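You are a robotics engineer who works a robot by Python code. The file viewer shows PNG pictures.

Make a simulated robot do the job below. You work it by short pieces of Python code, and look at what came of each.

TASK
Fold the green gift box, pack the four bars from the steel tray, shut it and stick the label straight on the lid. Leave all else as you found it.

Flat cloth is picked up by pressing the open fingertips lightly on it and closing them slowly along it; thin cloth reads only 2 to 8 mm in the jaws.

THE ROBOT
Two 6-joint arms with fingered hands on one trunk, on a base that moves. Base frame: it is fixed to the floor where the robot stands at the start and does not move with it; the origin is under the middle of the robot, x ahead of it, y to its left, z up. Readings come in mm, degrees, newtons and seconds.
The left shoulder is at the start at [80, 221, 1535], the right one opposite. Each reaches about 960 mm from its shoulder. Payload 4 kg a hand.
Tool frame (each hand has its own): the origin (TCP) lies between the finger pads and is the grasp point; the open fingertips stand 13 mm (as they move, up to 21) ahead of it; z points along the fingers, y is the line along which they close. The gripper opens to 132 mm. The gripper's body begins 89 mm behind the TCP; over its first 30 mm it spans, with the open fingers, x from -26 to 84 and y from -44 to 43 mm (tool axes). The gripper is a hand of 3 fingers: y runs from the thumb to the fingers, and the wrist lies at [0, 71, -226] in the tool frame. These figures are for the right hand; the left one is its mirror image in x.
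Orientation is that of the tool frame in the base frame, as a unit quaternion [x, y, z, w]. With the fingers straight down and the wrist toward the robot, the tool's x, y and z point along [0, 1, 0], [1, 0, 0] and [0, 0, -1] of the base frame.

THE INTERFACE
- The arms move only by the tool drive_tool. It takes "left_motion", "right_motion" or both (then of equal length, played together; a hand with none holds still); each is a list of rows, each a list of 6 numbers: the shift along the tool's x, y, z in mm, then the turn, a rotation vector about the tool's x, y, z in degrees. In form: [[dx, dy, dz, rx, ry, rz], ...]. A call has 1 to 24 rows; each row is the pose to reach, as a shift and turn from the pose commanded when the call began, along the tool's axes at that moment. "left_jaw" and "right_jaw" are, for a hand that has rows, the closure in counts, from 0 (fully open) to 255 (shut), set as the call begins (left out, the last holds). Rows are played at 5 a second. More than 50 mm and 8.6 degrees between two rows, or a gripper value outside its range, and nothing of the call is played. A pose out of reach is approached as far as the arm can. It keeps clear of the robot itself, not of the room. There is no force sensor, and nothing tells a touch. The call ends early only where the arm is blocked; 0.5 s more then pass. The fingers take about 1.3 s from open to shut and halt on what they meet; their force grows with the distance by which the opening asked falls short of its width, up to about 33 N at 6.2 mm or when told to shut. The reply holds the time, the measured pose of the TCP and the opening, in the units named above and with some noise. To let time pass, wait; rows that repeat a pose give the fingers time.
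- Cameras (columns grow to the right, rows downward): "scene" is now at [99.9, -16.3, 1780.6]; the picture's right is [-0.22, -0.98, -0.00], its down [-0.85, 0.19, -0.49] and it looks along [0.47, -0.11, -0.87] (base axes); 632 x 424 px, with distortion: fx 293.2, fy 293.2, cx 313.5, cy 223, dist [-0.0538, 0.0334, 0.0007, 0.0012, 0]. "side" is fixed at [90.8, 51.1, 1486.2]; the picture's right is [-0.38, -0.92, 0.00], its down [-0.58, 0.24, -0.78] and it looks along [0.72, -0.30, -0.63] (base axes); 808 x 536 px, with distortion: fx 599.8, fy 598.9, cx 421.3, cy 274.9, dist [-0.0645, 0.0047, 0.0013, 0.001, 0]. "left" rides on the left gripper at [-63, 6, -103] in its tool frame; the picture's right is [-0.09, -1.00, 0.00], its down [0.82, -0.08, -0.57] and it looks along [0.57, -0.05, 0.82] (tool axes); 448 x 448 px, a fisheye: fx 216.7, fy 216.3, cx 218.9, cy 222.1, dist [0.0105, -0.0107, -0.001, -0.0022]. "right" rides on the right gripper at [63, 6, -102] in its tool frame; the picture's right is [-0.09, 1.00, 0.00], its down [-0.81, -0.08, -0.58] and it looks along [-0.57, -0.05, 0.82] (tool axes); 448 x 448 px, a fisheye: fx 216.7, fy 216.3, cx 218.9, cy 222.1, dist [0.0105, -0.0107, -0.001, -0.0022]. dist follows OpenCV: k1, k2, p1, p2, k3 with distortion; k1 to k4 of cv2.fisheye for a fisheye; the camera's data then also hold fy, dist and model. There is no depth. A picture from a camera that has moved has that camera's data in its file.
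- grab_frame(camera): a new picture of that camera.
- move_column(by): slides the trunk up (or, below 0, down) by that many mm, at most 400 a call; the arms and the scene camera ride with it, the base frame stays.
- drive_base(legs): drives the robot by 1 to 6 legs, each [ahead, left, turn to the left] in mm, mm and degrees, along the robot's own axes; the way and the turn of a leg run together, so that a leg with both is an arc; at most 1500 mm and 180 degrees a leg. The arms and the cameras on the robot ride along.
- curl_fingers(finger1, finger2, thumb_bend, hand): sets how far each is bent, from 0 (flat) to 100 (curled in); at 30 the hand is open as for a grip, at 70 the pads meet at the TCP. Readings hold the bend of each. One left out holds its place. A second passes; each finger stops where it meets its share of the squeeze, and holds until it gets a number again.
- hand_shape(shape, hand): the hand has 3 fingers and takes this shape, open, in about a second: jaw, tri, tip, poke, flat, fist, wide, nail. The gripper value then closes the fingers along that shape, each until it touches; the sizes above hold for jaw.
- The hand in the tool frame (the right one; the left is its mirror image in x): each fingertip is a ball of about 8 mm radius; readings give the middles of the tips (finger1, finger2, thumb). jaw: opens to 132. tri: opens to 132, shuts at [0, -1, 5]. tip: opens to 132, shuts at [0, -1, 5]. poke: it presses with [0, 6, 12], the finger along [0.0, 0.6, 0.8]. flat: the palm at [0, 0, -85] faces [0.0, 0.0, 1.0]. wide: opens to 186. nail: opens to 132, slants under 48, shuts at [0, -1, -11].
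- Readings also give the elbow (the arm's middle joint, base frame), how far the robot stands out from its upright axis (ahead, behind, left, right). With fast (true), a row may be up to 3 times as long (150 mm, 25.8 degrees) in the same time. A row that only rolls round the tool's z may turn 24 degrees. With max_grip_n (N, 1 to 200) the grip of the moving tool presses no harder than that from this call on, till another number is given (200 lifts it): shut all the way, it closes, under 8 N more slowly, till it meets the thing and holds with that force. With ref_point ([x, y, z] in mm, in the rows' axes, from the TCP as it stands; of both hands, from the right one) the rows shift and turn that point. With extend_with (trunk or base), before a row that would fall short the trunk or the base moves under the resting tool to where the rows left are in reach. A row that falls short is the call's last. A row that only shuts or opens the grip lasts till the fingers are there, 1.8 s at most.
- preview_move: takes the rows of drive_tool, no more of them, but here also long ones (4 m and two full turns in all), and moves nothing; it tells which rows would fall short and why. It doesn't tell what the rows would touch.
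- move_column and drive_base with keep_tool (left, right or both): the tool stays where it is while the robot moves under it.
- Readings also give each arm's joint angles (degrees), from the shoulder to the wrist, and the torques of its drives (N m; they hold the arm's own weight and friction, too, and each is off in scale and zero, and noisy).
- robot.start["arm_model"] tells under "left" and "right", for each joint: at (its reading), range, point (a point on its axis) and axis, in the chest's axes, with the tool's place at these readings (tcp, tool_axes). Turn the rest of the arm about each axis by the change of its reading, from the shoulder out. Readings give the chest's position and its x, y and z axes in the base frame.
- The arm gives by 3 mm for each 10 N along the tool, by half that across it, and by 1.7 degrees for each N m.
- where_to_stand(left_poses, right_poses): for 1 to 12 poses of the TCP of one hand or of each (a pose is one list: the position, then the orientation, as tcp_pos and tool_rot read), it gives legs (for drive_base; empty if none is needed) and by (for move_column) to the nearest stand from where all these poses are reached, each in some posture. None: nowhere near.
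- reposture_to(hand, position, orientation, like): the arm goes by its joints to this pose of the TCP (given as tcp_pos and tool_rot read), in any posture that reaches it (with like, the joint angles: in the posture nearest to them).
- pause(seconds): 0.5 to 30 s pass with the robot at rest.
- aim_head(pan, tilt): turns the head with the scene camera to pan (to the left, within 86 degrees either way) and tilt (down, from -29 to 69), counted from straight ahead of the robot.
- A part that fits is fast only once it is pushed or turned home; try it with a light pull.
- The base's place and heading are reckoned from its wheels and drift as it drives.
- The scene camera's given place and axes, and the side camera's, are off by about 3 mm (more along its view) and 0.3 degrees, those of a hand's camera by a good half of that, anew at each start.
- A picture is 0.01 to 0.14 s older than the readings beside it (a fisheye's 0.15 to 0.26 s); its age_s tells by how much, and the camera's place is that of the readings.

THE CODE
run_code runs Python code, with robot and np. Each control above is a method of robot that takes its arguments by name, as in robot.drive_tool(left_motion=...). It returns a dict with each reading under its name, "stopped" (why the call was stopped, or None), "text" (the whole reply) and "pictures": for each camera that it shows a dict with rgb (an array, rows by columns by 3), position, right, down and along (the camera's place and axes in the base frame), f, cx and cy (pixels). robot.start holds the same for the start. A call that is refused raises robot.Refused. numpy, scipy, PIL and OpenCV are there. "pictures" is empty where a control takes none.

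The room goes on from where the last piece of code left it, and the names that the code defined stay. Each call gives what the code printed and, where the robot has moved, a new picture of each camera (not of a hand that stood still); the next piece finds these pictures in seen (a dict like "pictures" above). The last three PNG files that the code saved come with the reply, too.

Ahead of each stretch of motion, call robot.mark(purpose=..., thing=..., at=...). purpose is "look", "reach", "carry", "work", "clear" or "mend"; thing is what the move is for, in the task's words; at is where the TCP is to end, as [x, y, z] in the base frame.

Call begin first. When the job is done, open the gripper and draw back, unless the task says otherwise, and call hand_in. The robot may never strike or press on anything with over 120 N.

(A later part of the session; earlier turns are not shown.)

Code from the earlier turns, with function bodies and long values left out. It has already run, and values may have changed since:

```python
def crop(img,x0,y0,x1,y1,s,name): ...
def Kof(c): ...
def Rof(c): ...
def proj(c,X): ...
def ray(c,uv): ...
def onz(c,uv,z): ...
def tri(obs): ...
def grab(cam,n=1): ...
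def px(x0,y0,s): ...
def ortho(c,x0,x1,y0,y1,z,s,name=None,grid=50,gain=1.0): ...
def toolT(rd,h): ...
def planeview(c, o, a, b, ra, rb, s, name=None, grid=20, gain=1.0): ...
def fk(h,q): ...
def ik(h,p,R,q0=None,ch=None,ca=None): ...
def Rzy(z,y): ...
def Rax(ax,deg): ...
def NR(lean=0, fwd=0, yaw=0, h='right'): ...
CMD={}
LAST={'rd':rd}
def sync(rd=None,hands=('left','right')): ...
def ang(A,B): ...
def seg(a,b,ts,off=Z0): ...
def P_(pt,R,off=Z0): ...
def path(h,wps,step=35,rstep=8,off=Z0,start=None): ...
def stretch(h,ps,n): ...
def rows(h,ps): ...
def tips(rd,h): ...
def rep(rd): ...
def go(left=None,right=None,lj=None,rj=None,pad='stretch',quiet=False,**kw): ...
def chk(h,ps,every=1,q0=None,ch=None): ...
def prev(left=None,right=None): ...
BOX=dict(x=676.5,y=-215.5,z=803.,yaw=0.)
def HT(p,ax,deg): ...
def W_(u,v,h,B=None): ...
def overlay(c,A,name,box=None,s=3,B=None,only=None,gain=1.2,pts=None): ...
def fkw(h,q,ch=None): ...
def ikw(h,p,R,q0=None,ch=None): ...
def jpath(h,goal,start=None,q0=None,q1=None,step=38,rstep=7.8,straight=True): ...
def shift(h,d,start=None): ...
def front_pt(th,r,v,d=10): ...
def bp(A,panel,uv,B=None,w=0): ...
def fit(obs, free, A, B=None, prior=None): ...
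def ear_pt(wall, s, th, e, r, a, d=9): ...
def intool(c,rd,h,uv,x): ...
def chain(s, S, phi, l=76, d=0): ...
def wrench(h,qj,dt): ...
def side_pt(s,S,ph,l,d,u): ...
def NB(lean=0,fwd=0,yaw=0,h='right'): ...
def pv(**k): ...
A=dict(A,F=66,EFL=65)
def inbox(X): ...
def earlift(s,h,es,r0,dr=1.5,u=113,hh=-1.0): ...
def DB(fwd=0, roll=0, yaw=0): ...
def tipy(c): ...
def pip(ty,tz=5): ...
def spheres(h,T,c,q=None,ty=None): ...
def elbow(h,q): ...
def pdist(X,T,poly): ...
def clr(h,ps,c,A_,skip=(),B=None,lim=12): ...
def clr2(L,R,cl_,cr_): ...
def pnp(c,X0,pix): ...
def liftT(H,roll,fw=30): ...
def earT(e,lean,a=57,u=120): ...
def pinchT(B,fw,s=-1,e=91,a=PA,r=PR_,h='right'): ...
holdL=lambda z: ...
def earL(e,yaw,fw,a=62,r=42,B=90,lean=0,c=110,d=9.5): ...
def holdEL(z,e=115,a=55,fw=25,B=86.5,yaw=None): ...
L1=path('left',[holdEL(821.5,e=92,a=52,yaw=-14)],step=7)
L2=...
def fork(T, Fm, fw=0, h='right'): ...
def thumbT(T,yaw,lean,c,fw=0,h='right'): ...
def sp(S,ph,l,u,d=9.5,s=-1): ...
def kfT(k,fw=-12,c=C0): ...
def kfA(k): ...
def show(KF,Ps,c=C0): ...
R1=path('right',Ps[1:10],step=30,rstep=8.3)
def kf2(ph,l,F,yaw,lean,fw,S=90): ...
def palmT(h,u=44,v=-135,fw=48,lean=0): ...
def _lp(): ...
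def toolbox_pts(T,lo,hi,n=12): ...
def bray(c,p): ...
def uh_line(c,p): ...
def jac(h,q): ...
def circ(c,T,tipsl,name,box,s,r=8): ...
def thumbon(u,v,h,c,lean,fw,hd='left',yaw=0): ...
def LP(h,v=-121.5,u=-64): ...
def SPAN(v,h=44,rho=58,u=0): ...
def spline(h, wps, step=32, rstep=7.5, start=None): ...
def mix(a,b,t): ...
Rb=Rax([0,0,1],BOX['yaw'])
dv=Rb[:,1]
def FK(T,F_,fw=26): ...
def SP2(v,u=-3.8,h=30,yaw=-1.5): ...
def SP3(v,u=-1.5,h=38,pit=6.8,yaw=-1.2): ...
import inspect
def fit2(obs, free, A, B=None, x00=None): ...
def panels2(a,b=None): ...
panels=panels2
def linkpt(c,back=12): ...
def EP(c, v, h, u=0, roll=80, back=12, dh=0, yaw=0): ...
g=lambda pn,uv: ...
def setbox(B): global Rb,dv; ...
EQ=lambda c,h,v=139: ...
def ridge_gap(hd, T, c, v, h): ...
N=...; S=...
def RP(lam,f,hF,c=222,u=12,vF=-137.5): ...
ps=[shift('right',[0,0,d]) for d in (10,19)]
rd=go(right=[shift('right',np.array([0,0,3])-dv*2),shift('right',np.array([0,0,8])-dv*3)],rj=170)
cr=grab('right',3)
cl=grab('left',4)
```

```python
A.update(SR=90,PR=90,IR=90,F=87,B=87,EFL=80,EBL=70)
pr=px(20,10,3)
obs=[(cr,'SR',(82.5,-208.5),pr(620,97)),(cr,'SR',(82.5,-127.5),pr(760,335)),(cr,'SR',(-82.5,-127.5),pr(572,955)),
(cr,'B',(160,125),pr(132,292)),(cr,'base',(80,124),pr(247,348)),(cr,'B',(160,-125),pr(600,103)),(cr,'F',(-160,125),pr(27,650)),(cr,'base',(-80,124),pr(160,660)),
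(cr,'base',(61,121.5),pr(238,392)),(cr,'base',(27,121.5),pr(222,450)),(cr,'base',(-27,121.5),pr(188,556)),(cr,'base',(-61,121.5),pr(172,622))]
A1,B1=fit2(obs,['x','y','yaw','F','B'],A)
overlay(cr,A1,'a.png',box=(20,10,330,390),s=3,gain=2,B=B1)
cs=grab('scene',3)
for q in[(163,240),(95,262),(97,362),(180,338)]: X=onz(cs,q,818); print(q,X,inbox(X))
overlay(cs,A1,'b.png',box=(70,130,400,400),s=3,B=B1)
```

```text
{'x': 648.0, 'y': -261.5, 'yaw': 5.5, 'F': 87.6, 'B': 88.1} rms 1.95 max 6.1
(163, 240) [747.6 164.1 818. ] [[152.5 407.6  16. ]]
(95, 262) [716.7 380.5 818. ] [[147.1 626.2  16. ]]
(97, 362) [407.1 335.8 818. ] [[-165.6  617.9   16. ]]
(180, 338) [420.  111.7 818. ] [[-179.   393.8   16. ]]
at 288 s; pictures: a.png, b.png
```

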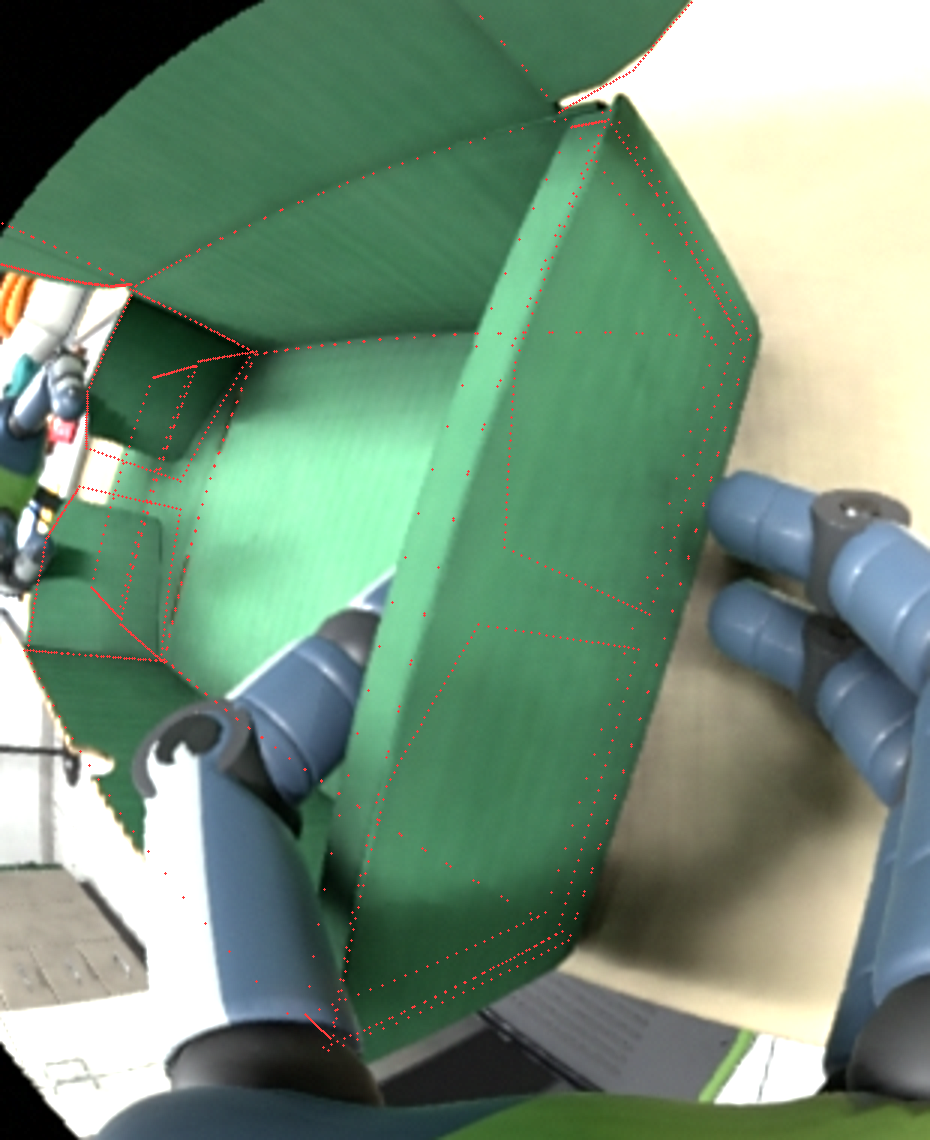

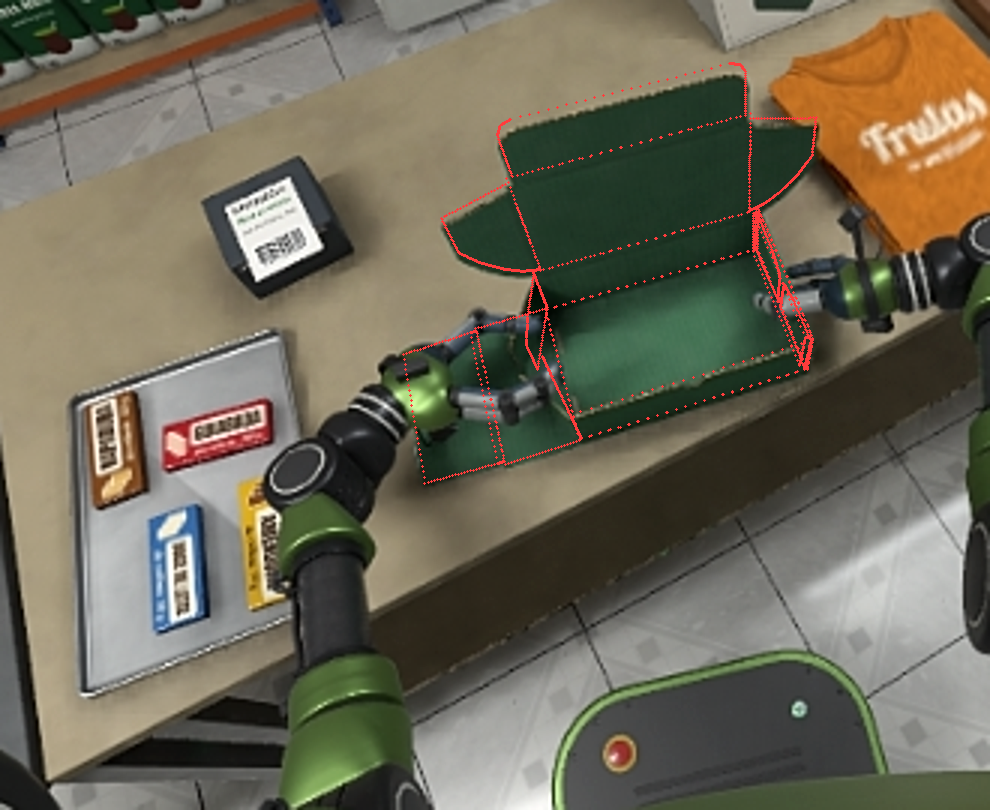

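```python
setbox(dict(x=646.5,y=-263,yaw=5.9)); A.update(F=86,B=86,EFL=73,EBL=63,SL=0,PL=0,IL=0)
def LF(v,h,lam=62,yaw=-20,c=0,u=5,f=0): return P_(W_(u,v,h),NB(lam,f,yaw,'left'),[0,tipy(c),5])
qN=np.array([15,-5,0,80,-70,-100,70.])
for yaw in(0,-15,-30):
  for F_ in((312,10),(192,129),(65,95),(137,62)):
    best=[]
    for q0 in(LAST['rd']['left_joint angles'],[20,0,0,80,70,-90,70],[20,0,0,80,-70,-90,-70]):
        q,e=ikw('left',*LF(*F_,yaw=yaw),q0=np.array(q0,float)); best.append((round(e,1),q.round(0).tolist()))
    print(yaw,F_,min(best))
def RM(lean,f,yaw=0,v=-24,h=9.3,u=-5): return P_(W_(u,v,h),NB(-lean,f,yaw,'left'),[0,-103,-15])
for lean,f,yaw in((13,20,0),(13,10,0),(13,0,0),(40,20,0),(65,20,0),(65,10,20),(65,10,-20)):
    best=[]
    for q0 in([20,-20,0,70,0,-60,-100],[20,-20,0,70,50,-60,-120],[20,-20,0,70,50,-60,160]):
        q,e=ikw('right',*RM(lean,f,yaw),q0=np.array(q0,float)); best.append((round(e,1),q.round(0).tolist()))
    print(lean,f,yaw,min(best))
```

```text
0 (312, 10) (np.float64(11.1), [32.0, 18.0, 0.0, 49.0, 91.0, -115.0, 70.0])
0 (192, 129) (np.float64(0.0), [17.0, 7.0, 0.0, 84.0, 102.0, -100.0, 93.0])
0 (65, 95) (np.float64(0.0), [-0.0, 7.0, 0.0, 79.0, 102.0, -85.0, 84.0])
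0 (137, 62) (np.float64(0.0), [10.0, 8.0, 0.0, 72.0, 101.0, -95.0, 80.0])
-15 (312, 10) (np.float64(0.0), [34.0, 10.0, 0.0, 59.0, 97.0, -106.0, 72.0])
-15 (192, 129) (np.float64(0.0), [18.0, -2.0, 0.0, 94.0, 102.0, -86.0, 92.0])
-15 (65, 95) (np.float64(0.0), [-2.0, -1.0, 0.0, 88.0, 104.0, -68.0, 81.0])
-15 (137, 62) (np.float64(0.0), [9.0, -1.0, 0.0, 82.0, 104.0, -80.0, 79.0])
-30 (312, 10) (np.float64(0.0), [35.0, 1.0, 0.0, 70.0, -78.0, 93.0, -108.0])
-30 (192, 129) (np.float64(0.0), [16.0, -9.0, 0.0, 102.0, -78.0, 69.0, -92.0])
-30 (65, 95) (np.float64(0.0), [-7.0, -8.0, 0.0, 95.0, -71.0, 49.0, -105.0])
-30 (137, 62) (np.float64(0.0), [6.0, -8.0, 0.0, 89.0, -72.0, 63.0, -107.0])
13 20 0 (np.float64(0.0), [-37.0, 8.0, 0.0, 82.0, -33.0, -89.0, -54.0])
13 10 0 (np.float64(0.0), [-35.0, 14.0, 0.0, 77.0, -28.0, -95.0, -61.0])
13 0 0 (np.float64(0.0), [-32.0, 20.0, 0.0, 68.0, -24.0, -100.0, -66.0])
40 20 0 (np.float64(0.0), [-21.0, -1.0, 0.0, 98.0, -5.0, -77.0, -74.0])
65 20 0 (np.float64(0.0), [-4.0, -2.0, 0.0, 94.0, 27.0, -75.0, -100.0])
65 10 20 (np.float64(0.0), [-7.0, -1.0, 0.0, 95.0, 21.0, -77.0, -73.0])
65 10 -20 (np.float64(0.0), [-3.0, 11.0, 0.0, 80.0, 27.0, -93.0, -114.0])
at 288 s; pictures: none, as the robot has not moved
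```

```python
LA=shift('left',[0,0,24]); Lend=LF(315,11)
Rm=mix(LA,Lend,.22) if 1 else None
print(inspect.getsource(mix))
L1=path('left',[shift('left',[0,0,13]),LA,(W_(-3,185,108),Rm[1])],step=30)
L2=spline('left',[(W_(2,255,108),mix(LA,Lend,.7)[1]),LF(318,24),Lend],start=L1[-1],step=30)
chk('left',L1+L2); clr('left',L1[1:],150,A,lim=15); clr('left',L2,0,A,lim=25)
RG=P_(W_(5,-124.7+1.5,50),NB(0,30),[0,0,4.6])
R1=path('right',[RG],step=20); chk('right',R1); clr('right',R1,170,A,lim=10)
print(len(L1),len(L2),len(R1))
S,N=spheres('left',Lend,0,ikw('left',*Lend,q0=[34,10,0,59,97,-106,72])[0]); print([(n,inbox(s[:3]).round(0).tolist()[0]) for s,n in zip(S,N) if n in('f10','f20','f14','th0','cam','neck','wrist','arm')])
```

```text
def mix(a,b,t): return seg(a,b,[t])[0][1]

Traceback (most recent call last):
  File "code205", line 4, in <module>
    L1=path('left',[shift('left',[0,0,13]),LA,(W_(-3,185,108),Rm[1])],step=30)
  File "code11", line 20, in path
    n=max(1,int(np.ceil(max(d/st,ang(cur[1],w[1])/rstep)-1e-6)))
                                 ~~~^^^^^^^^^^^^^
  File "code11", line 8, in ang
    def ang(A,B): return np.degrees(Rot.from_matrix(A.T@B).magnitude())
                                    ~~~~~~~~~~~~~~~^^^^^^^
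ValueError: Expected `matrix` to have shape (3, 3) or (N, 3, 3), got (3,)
at 288 s; pictures: none, as the robot has not moved
```

```python
L1=path('left',[shift('left',[0,0,13]),LA,(W_(-3,185,108),mix(LA,Lend,.22))],step=30)
L2=spline('left',[(W_(2,255,108),mix(LA,Lend,.7)),LF(318,24),Lend],start=L1[-1],step=30)
chk('left',L1+L2); clr('left',L1[1:],150,A,lim=15); clr('left',L2,0,A,lim=25)
RG=P_(W_(5,-124.7+1.5,50),NB(0,30),[0,0,4.6])
R1=path('right',[RG],step=20); chk('right',R1); clr('right',R1,170,A,lim=10)
print(len(L1),len(L2),len(R1))
S,N=spheres('left',Lend,0,ikw('left',*Lend,q0=[34,10,0,59,97,-106,72])[0]); print([(n,inbox(s[:3]).round(0).tolist()[0]) for s,n in zip(S,N) if n in('f10','f20','f14','th0','cam','neck','wrist','arm')])
```

```text
left 15 rows; worst 0.0 qmin [  12.6   -5.1    0.    62.8   92.  -102.2   72.3] qmax [ 35.4   7.4   0.   78.7 101.3 -50.6 168.4] end [  35.1    7.4    0.    62.8   98.3 -102.2   72.3]
left clear {'EFL': (3.6, 1, 'f20'), 'EBL': (6.6, 0, 'th2')}
left clear {'DL': (17.8, 0, 'th0'), 'table': (5.0, 9, 'f10'), 'IL': (14.2, 9, 'f10')}
right 5 rows; worst 0.0 qmin [  5.   -4.    0.   77.5  46.1 -96.4  37.9] qmax [ 18.3   3.7   0.   97.8  69.3 -78.3  64.3] end [  5.   -4.    0.   97.8  46.1 -78.3  64.3]
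right clear {'PR': (9.9, 0, 'th5'), 'IR': (9.9, 0, 'th5')}
5 10 5
[('f10', [-6.0, 311.0, 11.0]), ('f14', [-20.0, 349.0, 42.0]), ('f20', [16.0, 319.0, 11.0]), ('th0', [29.0, 250.0, 142.0]), ('cam', [41.0, 400.0, 124.0]), ('cam', [22.0, 400.0, 127.0]), ('neck', [-48.0, 460.0, 126.0]), ('wrist', [-64.0, 505.0, 122.0]), ('arm', [-119.0, 475.0, 152.0]), ('arm', [-173.0, 446.0, 182.0]), ('arm', [-227.0, 416.0, 212.0]), ('arm', [-281.0, 386.0, 243.0]), ('arm', [-335.0, 356.0, 273.0])]
at 288 s; pictures: none, as the robot has not moved
```

```python
robot.mark(purpose='reach',thing='green gift box left side panel',at=list(map(float,Lend[0])))
go(left=L1,right=R1,quiet=True)
rd=go(left=L2,right=[RG],lj=0,rj=255,max_grip_n=28)
print(inbox(tips(rd,'right')),inbox(tips(rd,'left')))
cr=grab('right',2); cl=grab('left',2)
overlay(cl,A,'a.png',s=2,gain=1.8)
overlay(cr,A,'b.png',s=2,gain=1.8)
```

```text
t 293.0 stopped None chest [131.2, -214.2, 1439.5]
left tcp [634.1  24.7 881.2] err [1.8 1.1 0.5] aerr [-0.2 -0.1 -0.2] w 131.0 q [35.6, 6.9, 0.0, 64.1, 98.7, -102.9, 72.9]
   tips [[631.7, 56.3, 812.8], [609.9, 47.0, 813.1], [650.2, -9.7, 945.6]] local [[-11.5, 74.3, 5.7], [12.2, 74.5, 4.6], [0.3, -74.7, 3.6]] tq [1.48, 8.4, -0.86, 8.04, 1.15, -0.43, 0.22]
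right tcp [ 661.1 -388.5  855.2] err [-0.7 -3.2 -0.8] aerr [-0.   0.1 -0.1] w 7.9 q [5.3, -5.1, 0.0, 99.5, 46.0, -78.6, 64.5]
   tips [[673.9, -399.4, 857.0], [654.4, -400.7, 844.9], [661.2, -379.7, 853.0]] local [[11.0, 12.1, 4.3], [-12.0, 11.5, 5.0], [-0.2, -8.7, 2.4]] tq [-1.07, 8.56, -0.64, 6.79, 0.7, 0.2, -0.14]
[[  13.3 -138.5   55. ]
 [  -6.3 -137.8   42.9]
 [   2.7 -117.6   51. ]] [[ 18.1 319.2  10.8]
 [ -4.6 312.2  11.1]
 [ 29.8 251.6 143.6]]
at 293 s; pictures: scene, right, left, side, a.png, b.png
```

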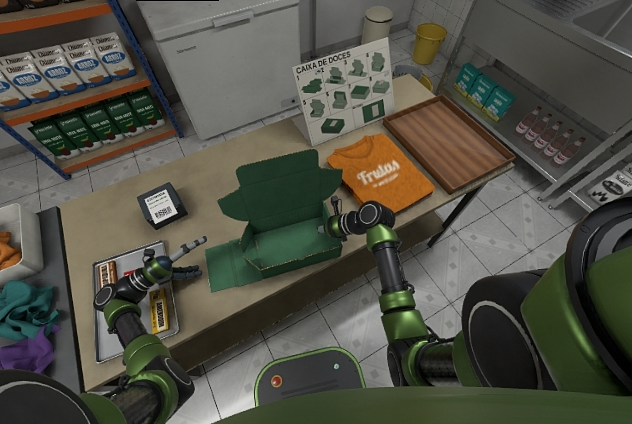

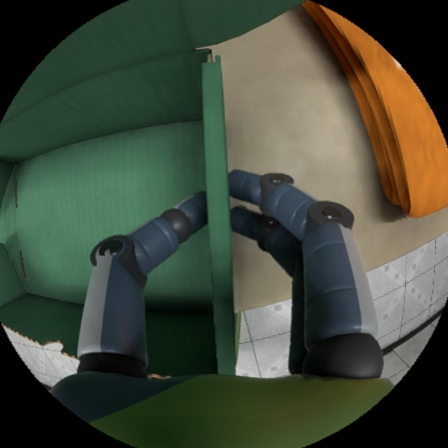

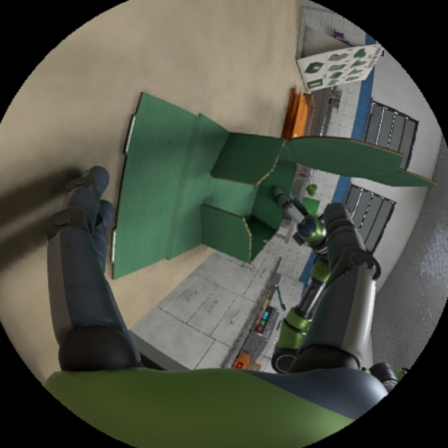

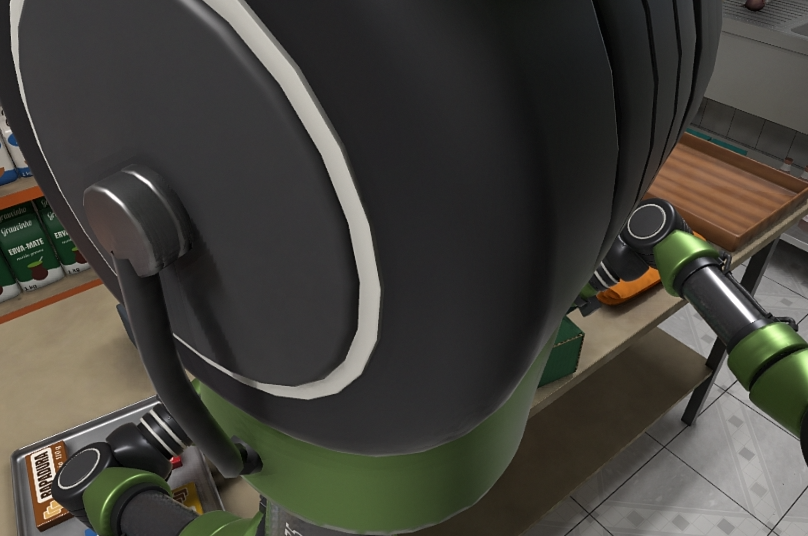

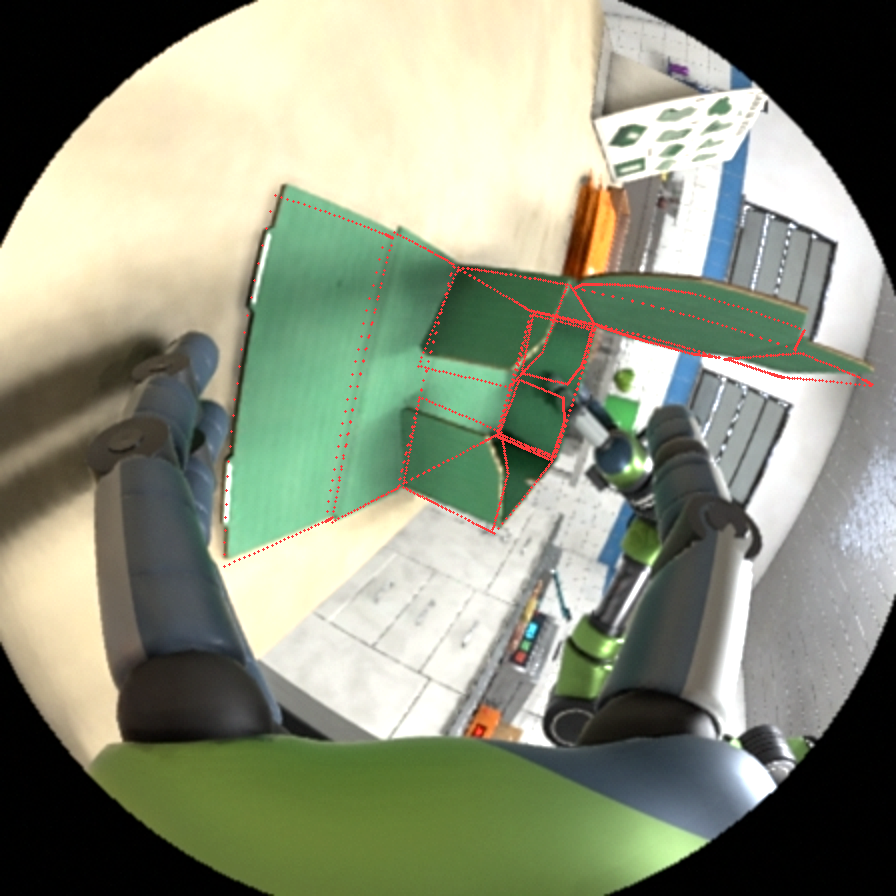

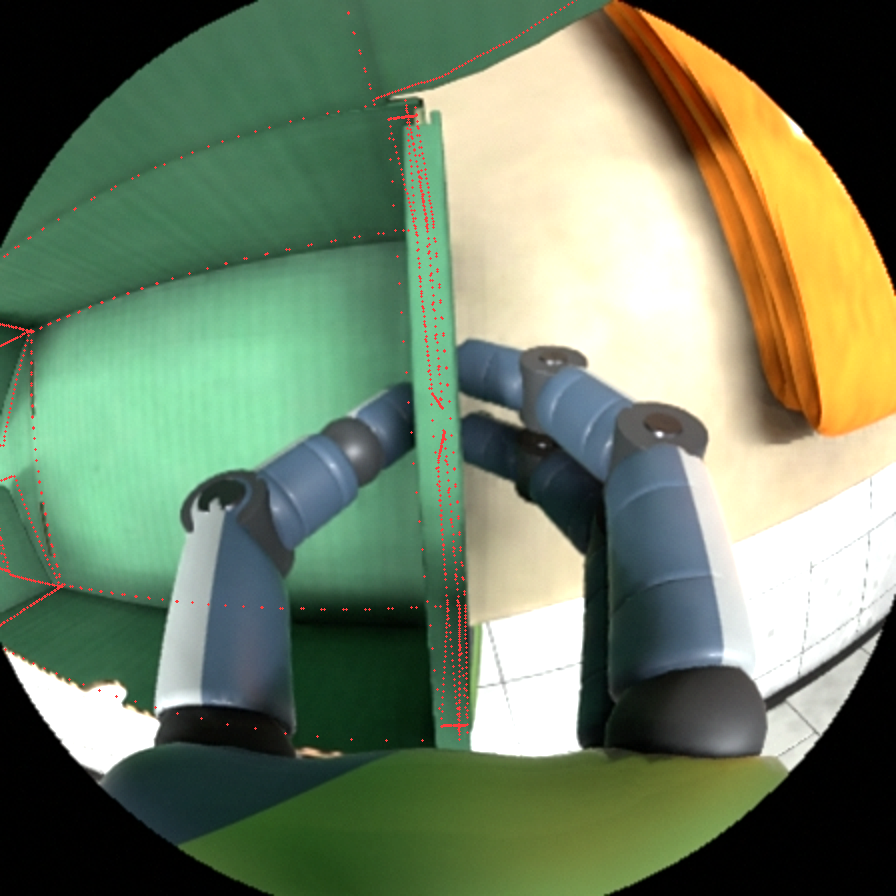

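```python
p2_=px(0,0,2)
obs=[(cl,'IL',(76.5,290.5),p2_(285,185)),(cl,'IL',(-76.5,290.5),p2_(228,557)),(cl,'SL',(84,207.5),p2_(400,228)),(cl,'SL',(-84,207.5),p2_(335,521)),
(cl,'base',(82,126),p2_(458,266)),(cl,'base',(-82,126),p2_(405,487)),(cl,'B',(160,125),p2_(572,283)),(cl,'F',(-160,125),p2_(498,528)),
(cl,'EBL',((85,202),(143,202)),p2_(470,362)),(cl,'EFL',((-85,202),(-143,202)),p2_(450,426)),
(cr,'base',(80,-120),p2_(408,238)),(cr,'base',(-80,-120),p2_(425,625)),(cr,'B',(160,-126),p2_(422,100)),(cr,'base',(80,124),p2_(32,331)),(cr,'base',(-80,124),p2_(62,588))]
A1,B1=fit2(obs,['x','y','yaw','F','B','EFL','EBL'],A)
overlay(cl,A1,'a.png',box=(90,70,330,300),s=4,gain=1.8,B=B1)
```

```text
{'x': 643.5, 'y': -262.8, 'yaw': 4.5, 'F': 89.9, 'B': 83.8, 'EFL': 58.2, 'EBL': 53.4} rms 2.27 max 7.5
at 293 s; pictures: a.png
```

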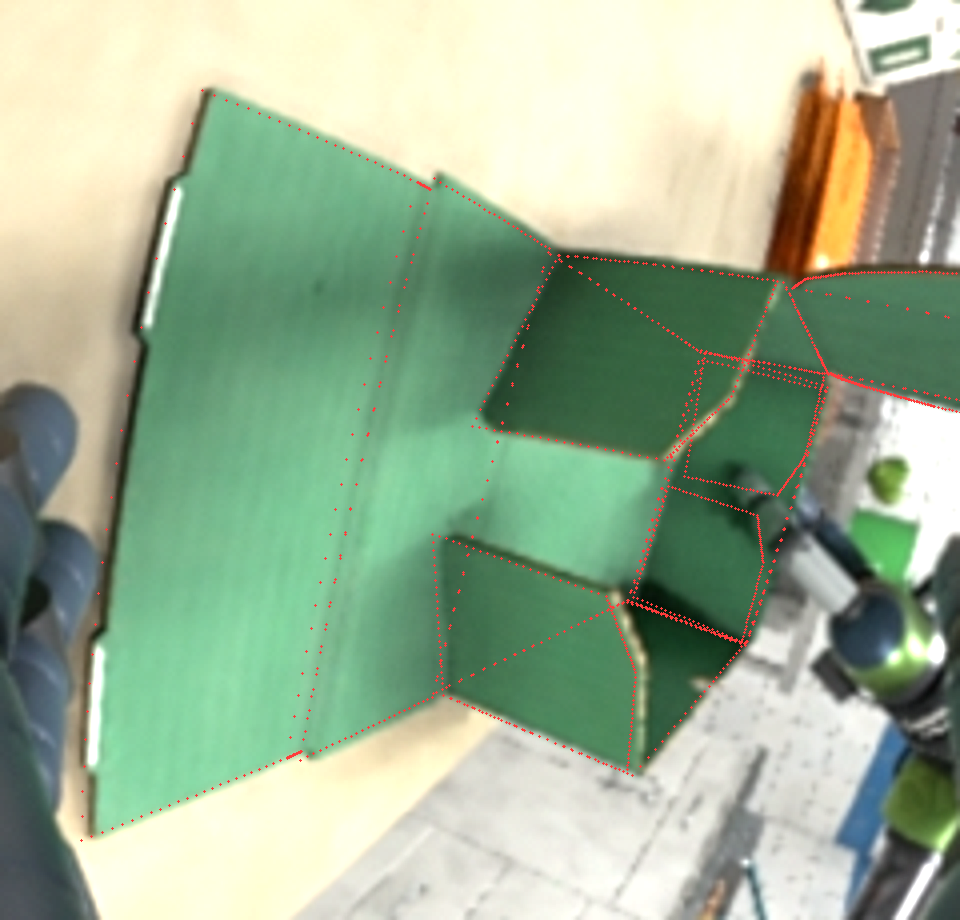

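```python
setbox(dict(x=644,y=-263,yaw=4.6)); A.update(F=86,B=84,EFL=60,EBL=54); du=Rb@np.array([1.,0,0])
def rot_about(T,pt,axis,a,d=(0,0,0)):
    R=Rax(axis,a); return (pt+R@(T[0]-pt)+np.array(d,float),R@T[1])
RG0=CMD['right']; E=W_(0,-130,-2)
ps=[rot_about(RG0,E,du,a,(0,0,-2.5)) for a in (2,4.5,6.5)]
robot.mark(purpose='work',thing='green gift box',at=list(map(float,ps[-1][0])))
rd=go(right=ps)
cl=grab('left',2)
overlay(cl,A,'a.png',box=(40,60,330,320),s=4,gain=1.8,B=dict(BOX,rol=6.5,z=802+14.7,y=BOX['y']-1),pts=np.array([W_(u,v,h) for u,v in((76.5,288),(-76.5,288)) for h in(0,20,40)]))
```

```text
t 294.0 stopped None chest [131.4, -214.4, 1439.5]
left tcp [634.3  24.6 881.1] err [2.  1.  0.4] aerr [-0.2 -0.1 -0.2] w 131.0 q [35.6, 6.9, 0.0, 64.1, 98.7, -102.9, 72.9]
   tips [[631.9, 56.2, 812.7], [610.1, 46.9, 813.0], [650.4, -9.8, 945.5]] local [[-11.5, 74.3, 5.7], [12.2, 74.5, 4.6], [0.3, -74.7, 3.6]] tq [1.24, 8.39, -0.7, 8.2, 1.17, -0.42, 0.21]
right tcp [ 662.4 -393.9  854.5] err [ 0.  -2.3  0.6] aerr [-0.   0.2  0. ] w 8.3 q [9.7, -4.0, 0.0, 96.6, 53.1, -81.5, 61.5]
   tips [[675.3, -404.9, 854.9], [655.6, -404.9, 842.9], [662.5, -385.0, 853.3]] local [[11.0, 12.1, 4.3], [-12.0, 11.5, 5.0], [-0.2, -8.7, 2.4]] tq [-0.3, 9.84, -0.54, 6.24, 1.05, 0.13, -0.23]
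at 294 s; pictures: scene, right, side, a.png
```

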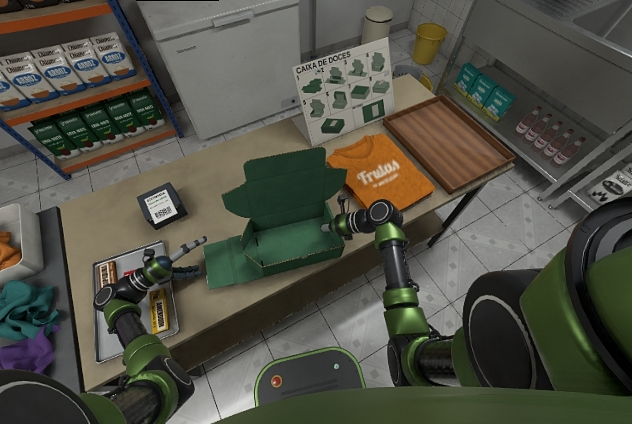

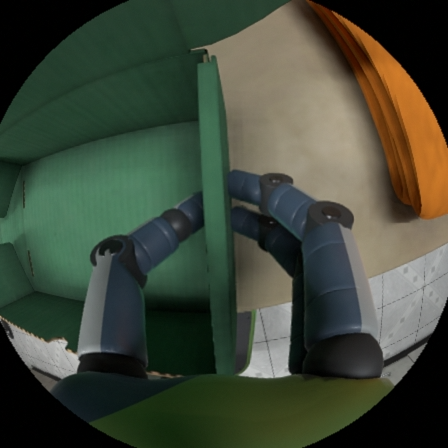

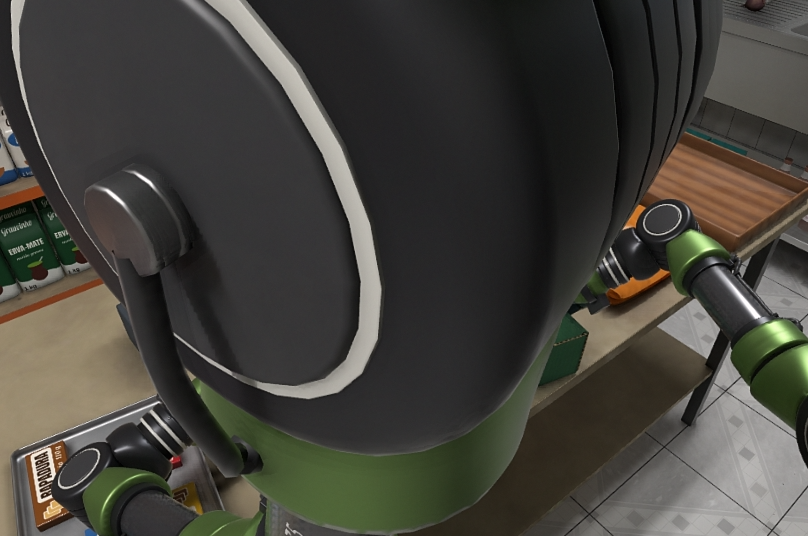

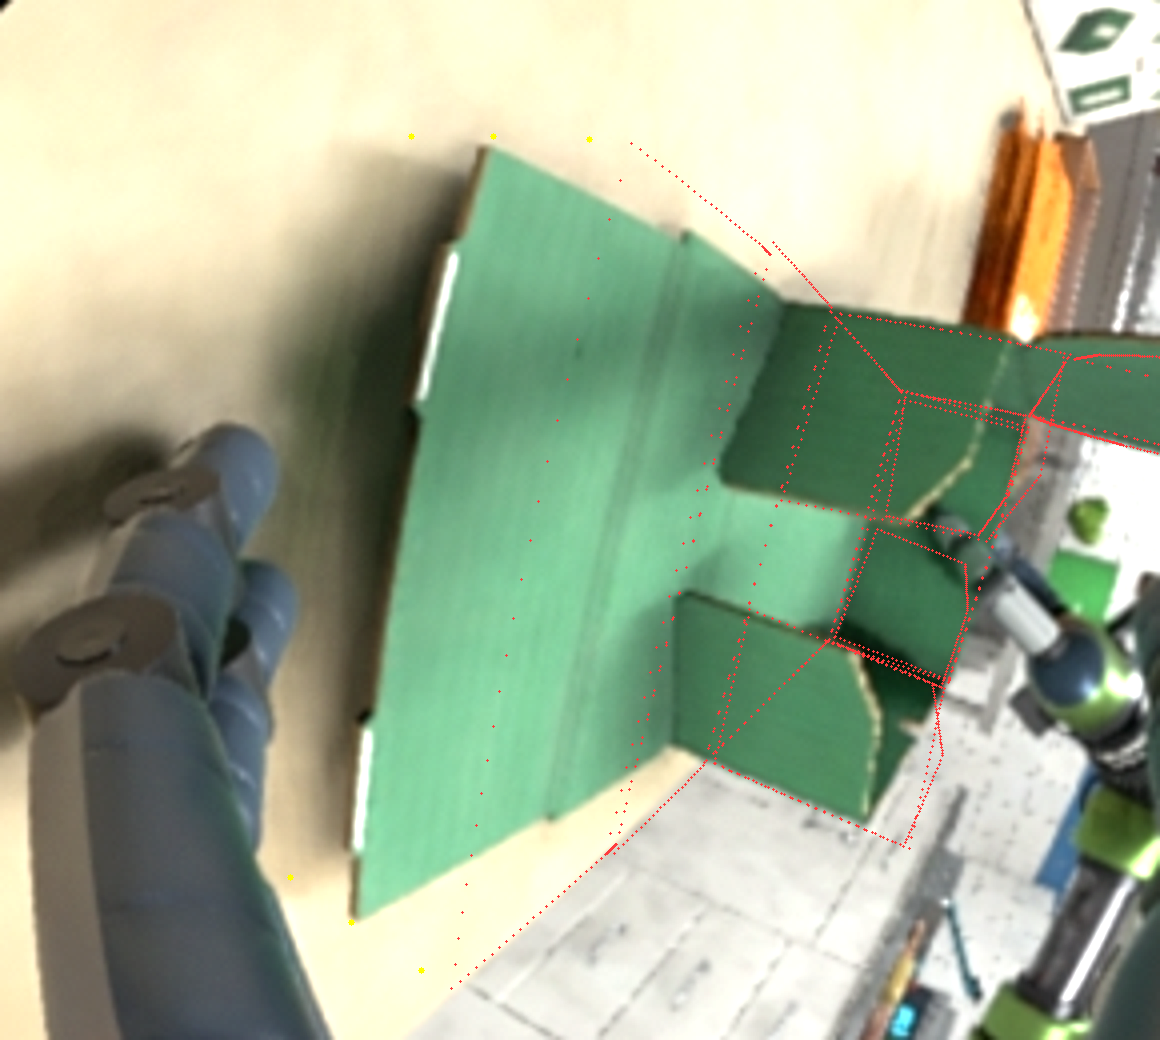

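```python
Rt=[rot_about(RG0,E,du,a,(0,0,-3)) for a in (8.2,9.8)]
Lr=[LF(311,10,u=3),LF(302,9.5,u=3),LF(288,9.5,u=3),LF(275,9.5,u=3),LF(266,9.5,u=3)]
robot.mark(purpose='reach',thing='green gift box left side panel',at=list(map(float,Lr[-1][0])))
rd=go(right=Rt,left=Lr,pad='hold')
cl=grab('left',2)
overlay(cl,None,'a.png',box=(20,60,330,320),s=3,gain=1.8,pts=np.array([W_(u,v,h) for u,v in((76.5,286),(-76.5,286)) for h in(0,20,40)]))
```

```text
t 295.6 stopped None chest [131.3, -214.4, 1439.6]
left tcp [640.8 -24.2 878.4] err [ 2.5  1.  -0.8] aerr [-0.2 -0.1 -0.2] w 131.0 q [28.9, 4.6, 0.0, 66.4, 100.2, -98.0, 72.2]
   tips [[639.0, 7.5, 810.0], [617.0, -1.3, 810.4], [656.2, -58.9, 942.8]] local [[-11.5, 74.3, 5.7], [12.2, 74.5, 4.6], [0.3, -74.7, 3.6]] tq [0.91, 7.53, -0.82, 8.44, 1.3, -0.38, 0.28]
right tcp [ 661.1 -397.3  852.7] err [-1.5 -2.4 -0.6] aerr [-0.   0.  -0.2] w 8.3 q [11.9, -3.6, 0.0, 95.0, 56.6, -82.9, 59.9]
   tips [[673.9, -408.3, 852.4], [654.2, -407.6, 840.5], [661.2, -388.3, 852.0]] local [[11.0, 12.1, 4.3], [-12.0, 11.5, 5.0], [-0.2, -8.7, 2.4]] tq [-0.51, 9.14, -0.47, 6.37, 0.95, 0.15, -0.19]
at 296 s; pictures: scene, right, left, side, a.png
```

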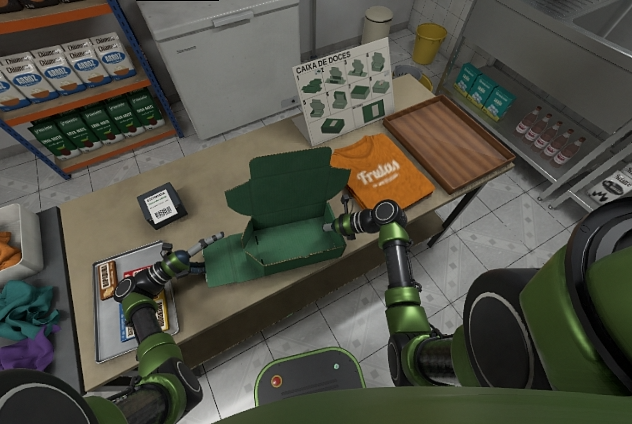

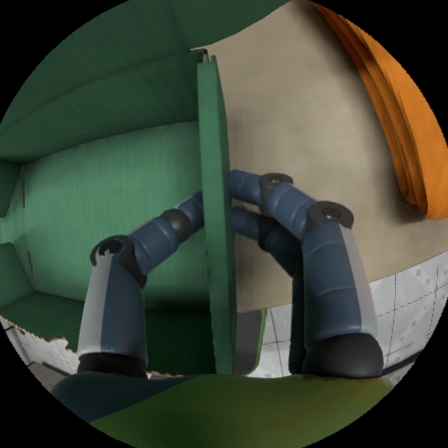

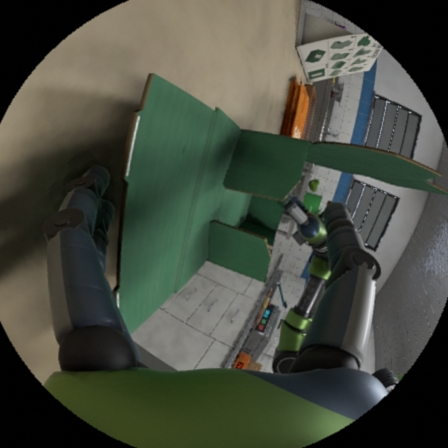

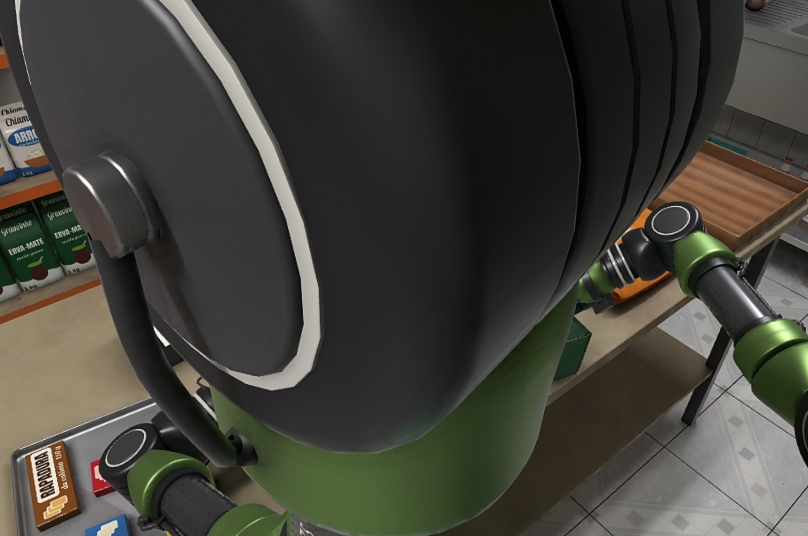

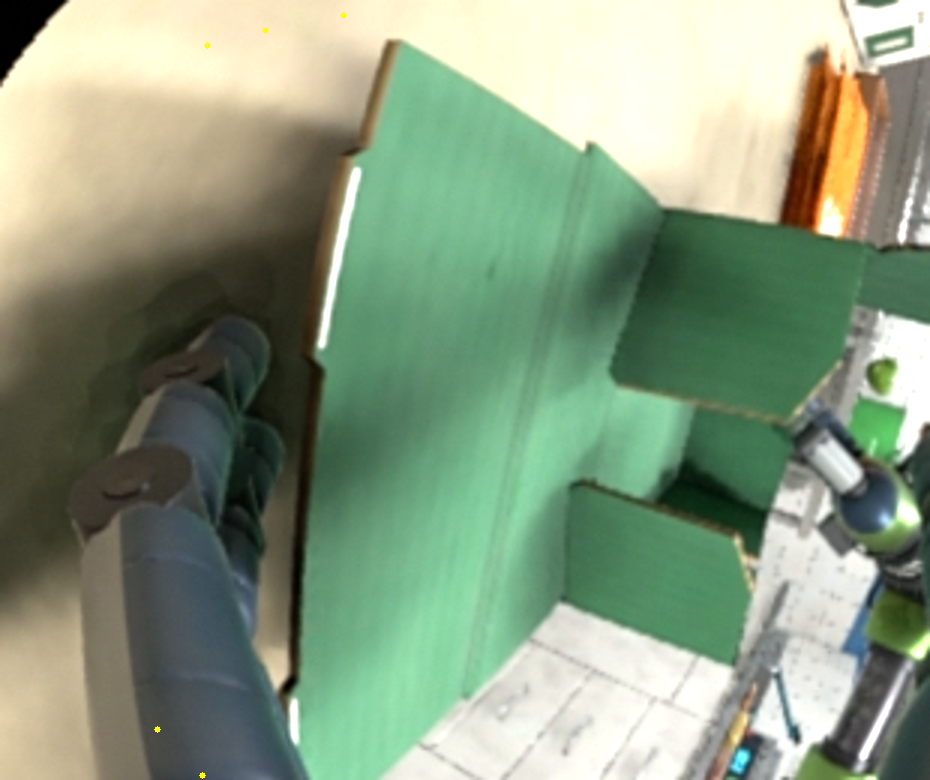

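```python
pl=px(20,60,3); cr=grab('right',2)
overlay(cr,None,'b.png',s=2,gain=1.8)
obs=[(cl,'IL',(76.5,291),pl(393,42)),(cl,'SL',(85,207.5),pl(590,145)),(cl,'SL',(-85,207.5),pl(470,697)),(cl,'IL',(27,291),pl(322,362)),(cl,'IL',(61,291),pl(362,152)),(cl,'IL',(-27,291),pl(298,683)),
(cl,'base',(82,126),pl(663,210)),(cl,'base',(-82,126),pl(565,602)),(cl,'B',(160,125),pl(868,246)),(cl,'F',(-160,125),pl(735,664)),
(cl,'EBL',(143,202),pl(785,420)),(cl,'EFL',(-143,202),pl(737,535)),(cl,'EBL',(90,202),pl(615,382)),(cl,'EFL',(-90,202),pl(590,482)),
(cr,'base',(80,-120),(202,122)),(cr,'base',(-80,-120),(212,311))]
A1,B1=fit2(obs,['x','y','z','yaw','rol','pit','F','B','EFL','EBL','SL'],A,dict(BOX,rol=6,z=816))
PP=panels(A1,B1); print(inbox(np.array([g('IL',(u,291)) for u in(-76,0,76)])), inbox(tips(rd,'left')))
overlay(cl,A1,'a.png',box=(20,60,330,320),s=3,gain=1.8,B=B1)
```

```text
{'x': 642.7, 'y': -265.5, 'z': 820.8, 'yaw': 4.9, 'rol': 5.5, 'pit': -0.8, 'F': 90.0, 'B': 86.1, 'EFL': 60.0, 'EBL': 52.9, 'SL': 2.3} rms 2.24 max 7.7
[[-78.7 286.   54.4]
 [ -2.7 286.5  53.4]
 [ 73.3 286.9  52.3]] [[ 16.7 270.    8. ]
 [ -5.9 263.    8.4]
 [ 28.6 202.4 140.8]]
at 296 s; pictures: b.png, a.png
```

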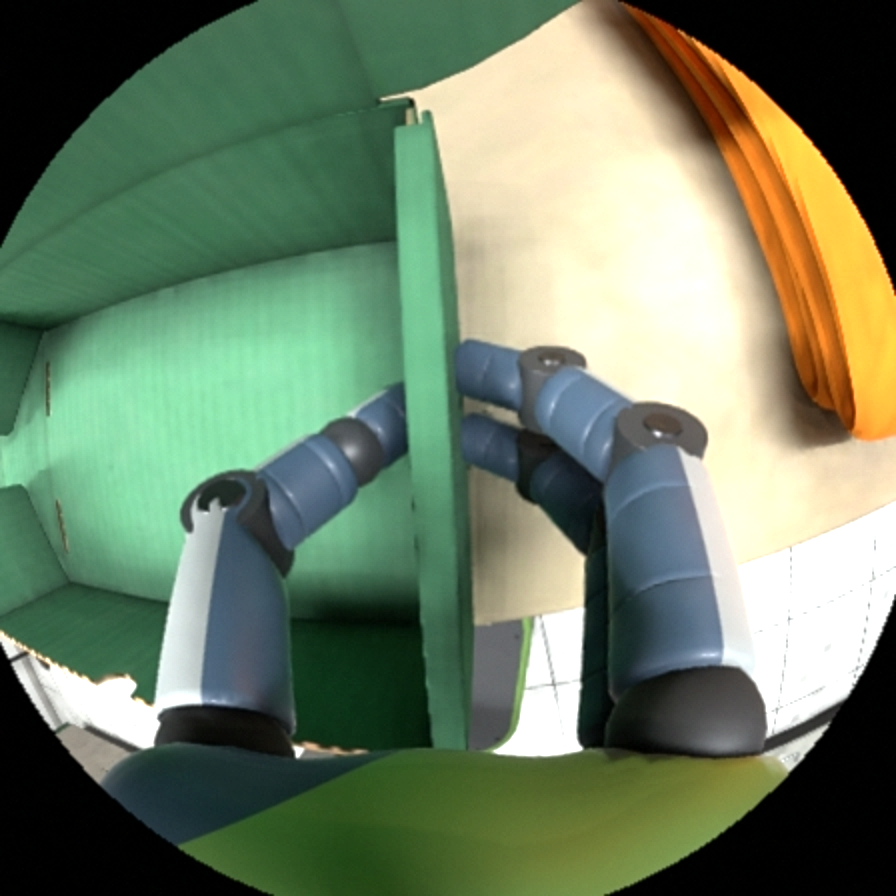

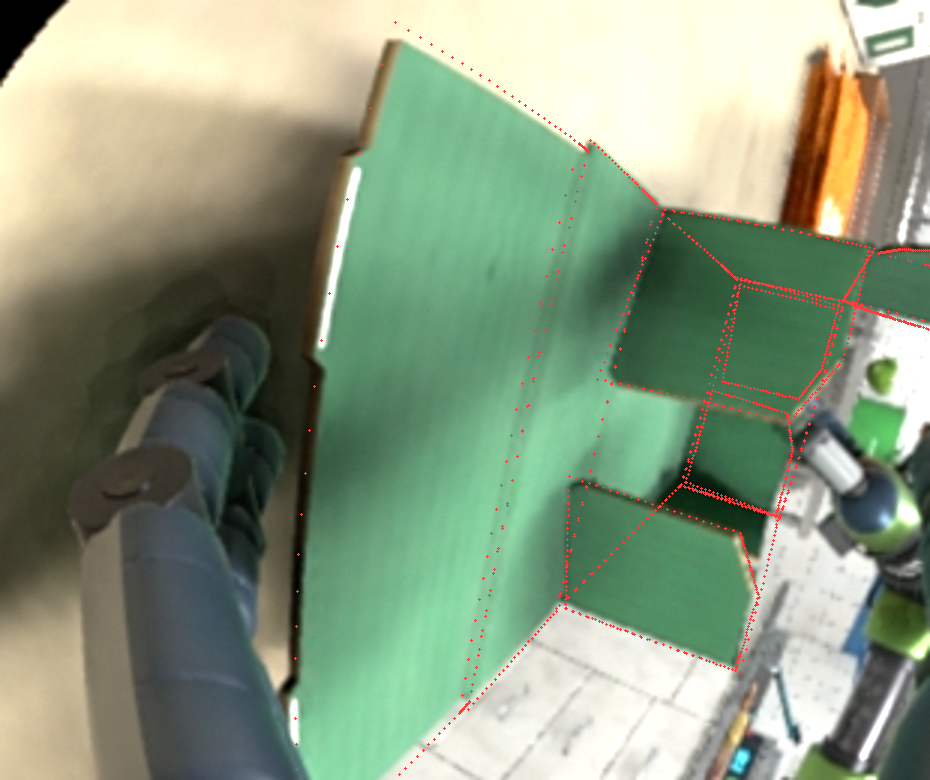

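```python
Rd=[rot_about(RG0,E,du,a,(0,0,-2.5)) for a in (6,2.5,-.5)]
HOV=RM(13,10,0,v=-15,h=9.3+58,u=12)
up=(Rd[-1][0]+[0,0,62]-du*10,Rd[-1][1])
Ru=path('right',[up],start=Rd[-1],step=22)
qa,_=ikw('right',*up); qb,_=ikw('right',*HOV,q0=np.array([-35,14,0,77,-28,-95,-61.]))
Rj=jpath('right',HOV,start=up,q0=qa,q1=qb)
# keep the tool high and back from the lid while it turns
n=len(Rj); Rj=[(p+np.sin(np.pi*(i+1)/n)**.7*(np.array([0,0,32])-du*22) if i<n-1 else p,R) for i,(p,R) in enumerate(Rj)]
print(n,qa,qb); chk('right',Ru+Rj); A.update(SL=7,F=88,B=85)
clr('right',Ru,150,A,lim=12); clr('right',Rj,150,A,lim=30); clr2([CMD['left']],Rj,0,150)
for T in (HOV,RM(13,10,0,v=-15,h=30,u=18),RM(13,10,0,v=-15,h=7,u=19)):
    S,N=spheres('right',T,0,ty=(98,102)); S[[i for i,n_ in enumerate(N) if n_[:2] in('f1','f2','th') and int(n_[2])<4],:3]-=T[1][:,2]*14
    b,nb=spheres('left',CMD['left'],0); D=np.linalg.norm(S[:,None,:3]-b[None,:,:3],axis=2)-S[:,None,3]-b[None,:,3]; j,k=np.unravel_index(D.argmin(),D.shape)
    print(round(D.min(),1),N[j],nb[k],[(n_,inbox(s[:3]).round(0).tolist()[0]) for s,n_ in zip(S,N) if n_ in('f10','f20','f24','th0','cam','wrist')])
```

```text
24 [  4.9  -5.5   0.  109.8  44.6 -85.5  71.7] [ -34.9   16.3    0.    83.1  -28.9 -103.7  -63.5]
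right 27 rows; worst 0.0 qmin [ -34.9   -9.2    0.    83.1  -28.9 -106.5  -63.5] qmax [  4.9  16.3   0.  116.6  45.1 -80.4  71.7] end [ -34.9   16.3    0.    83.1  -28.9 -103.7  -63.5]
right clear {}
right clear {'F': (17.3, 13, 'th4')}
hands (46.4, 23, 'th0', 'f24')
22.2 f21 th0 [('f10', [-7.0, 182.0, 104.0]), ('f20', [17.0, 182.0, 108.0]), ('f24', [12.0, 141.0, 134.0]), ('th0', [13.0, -13.0, 62.0]), ('cam', [-70.0, 70.0, 170.0]), ('cam', [-53.0, 69.0, 180.0]), ('wrist', [-30.0, 107.0, 308.0])]
47.6 f22 th0 [('f10', [-1.0, 182.0, 67.0]), ('f20', [23.0, 182.0, 71.0]), ('f24', [18.0, 141.0, 97.0]), ('th0', [19.0, -13.0, 24.0]), ('cam', [-64.0, 70.0, 132.0]), ('cam', [-47.0, 69.0, 142.0]), ('wrist', [-24.0, 107.0, 271.0])]
64.3 f23 th0 [('f10', [0.0, 182.0, 44.0]), ('f20', [24.0, 182.0, 48.0]), ('f24', [19.0, 141.0, 74.0]), ('th0', [20.0, -13.0, 1.0]), ('cam', [-63.0, 70.0, 109.0]), ('cam', [-46.0, 69.0, 119.0]), ('wrist', [-23.0, 107.0, 248.0])]
at 296 s; pictures: none, as the robot has not moved
```

```python
robot.mark(purpose='work',thing='green gift box',at=list(map(float,Rd[-1][0])))
go(right=Rd,quiet=True)
robot.mark(purpose='reach',thing='green gift box left ears',at=list(map(float,HOV[0])))
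rd=go(right=[Rd[-1]]+Ru+Rj,rj=160,quiet=True)
rd=robot.hand_shape(shape='wide',hand='right'); LAST['rd']=rd; rep(rd); print(inbox(tips(rd,'right')))
cl=grab('left',2); cr=grab('right',2)
overlay(cl,A,'a.png',box=(20,60,330,320),s=3,gain=1.8)
overlay(cr,A,'b.png',s=2,gain=1.8)
```

```text
t 305.7 stopped None chest [132.1, -213.2, 1440.3]
left tcp [640.4 -23.3 878.2] err [ 2.1  1.9 -1. ] aerr [-0.4 -0.2 -0.3] w 131.0 q [29.0, 4.5, 0.0, 66.5, 100.3, -98.0, 72.2]
   tips [[638.8, 8.1, 809.7], [617.6, -2.2, 809.8], [655.7, -57.8, 942.8]] local [[-11.5, 74.3, 5.7], [12.1, 73.9, 6.2], [0.3, -74.7, 3.6]] tq [1.45, 8.08, -0.63, 8.36, 1.24, -0.5, 0.23]
right tcp [ 646.6 -173.8  879.3] err [-0.8 -0.1  1.6] aerr [ 0.3  0.1 -0.1] w 185.7 q [-35.0, 15.5, 0.0, 84.7, -28.7, -104.3, -63.7]
   tips [[621.1, -79.7, 911.3], [645.5, -77.5, 915.4], [656.4, -275.9, 869.1]] local [[12.4, 101.2, -11.6], [-12.4, 101.5, -11.3], [-0.2, -102.2, -13.6]] tq [-0.73, 14.85, -0.64, 5.81, -0.35, -0.03, -0.06]
[[ -8.1 184.5 109.3]
 [ 16.4 184.8 113.4]
 [ 11.4 -13.9  67.1]]
at 306 s; pictures: scene, right, side, a.png, b.png
```

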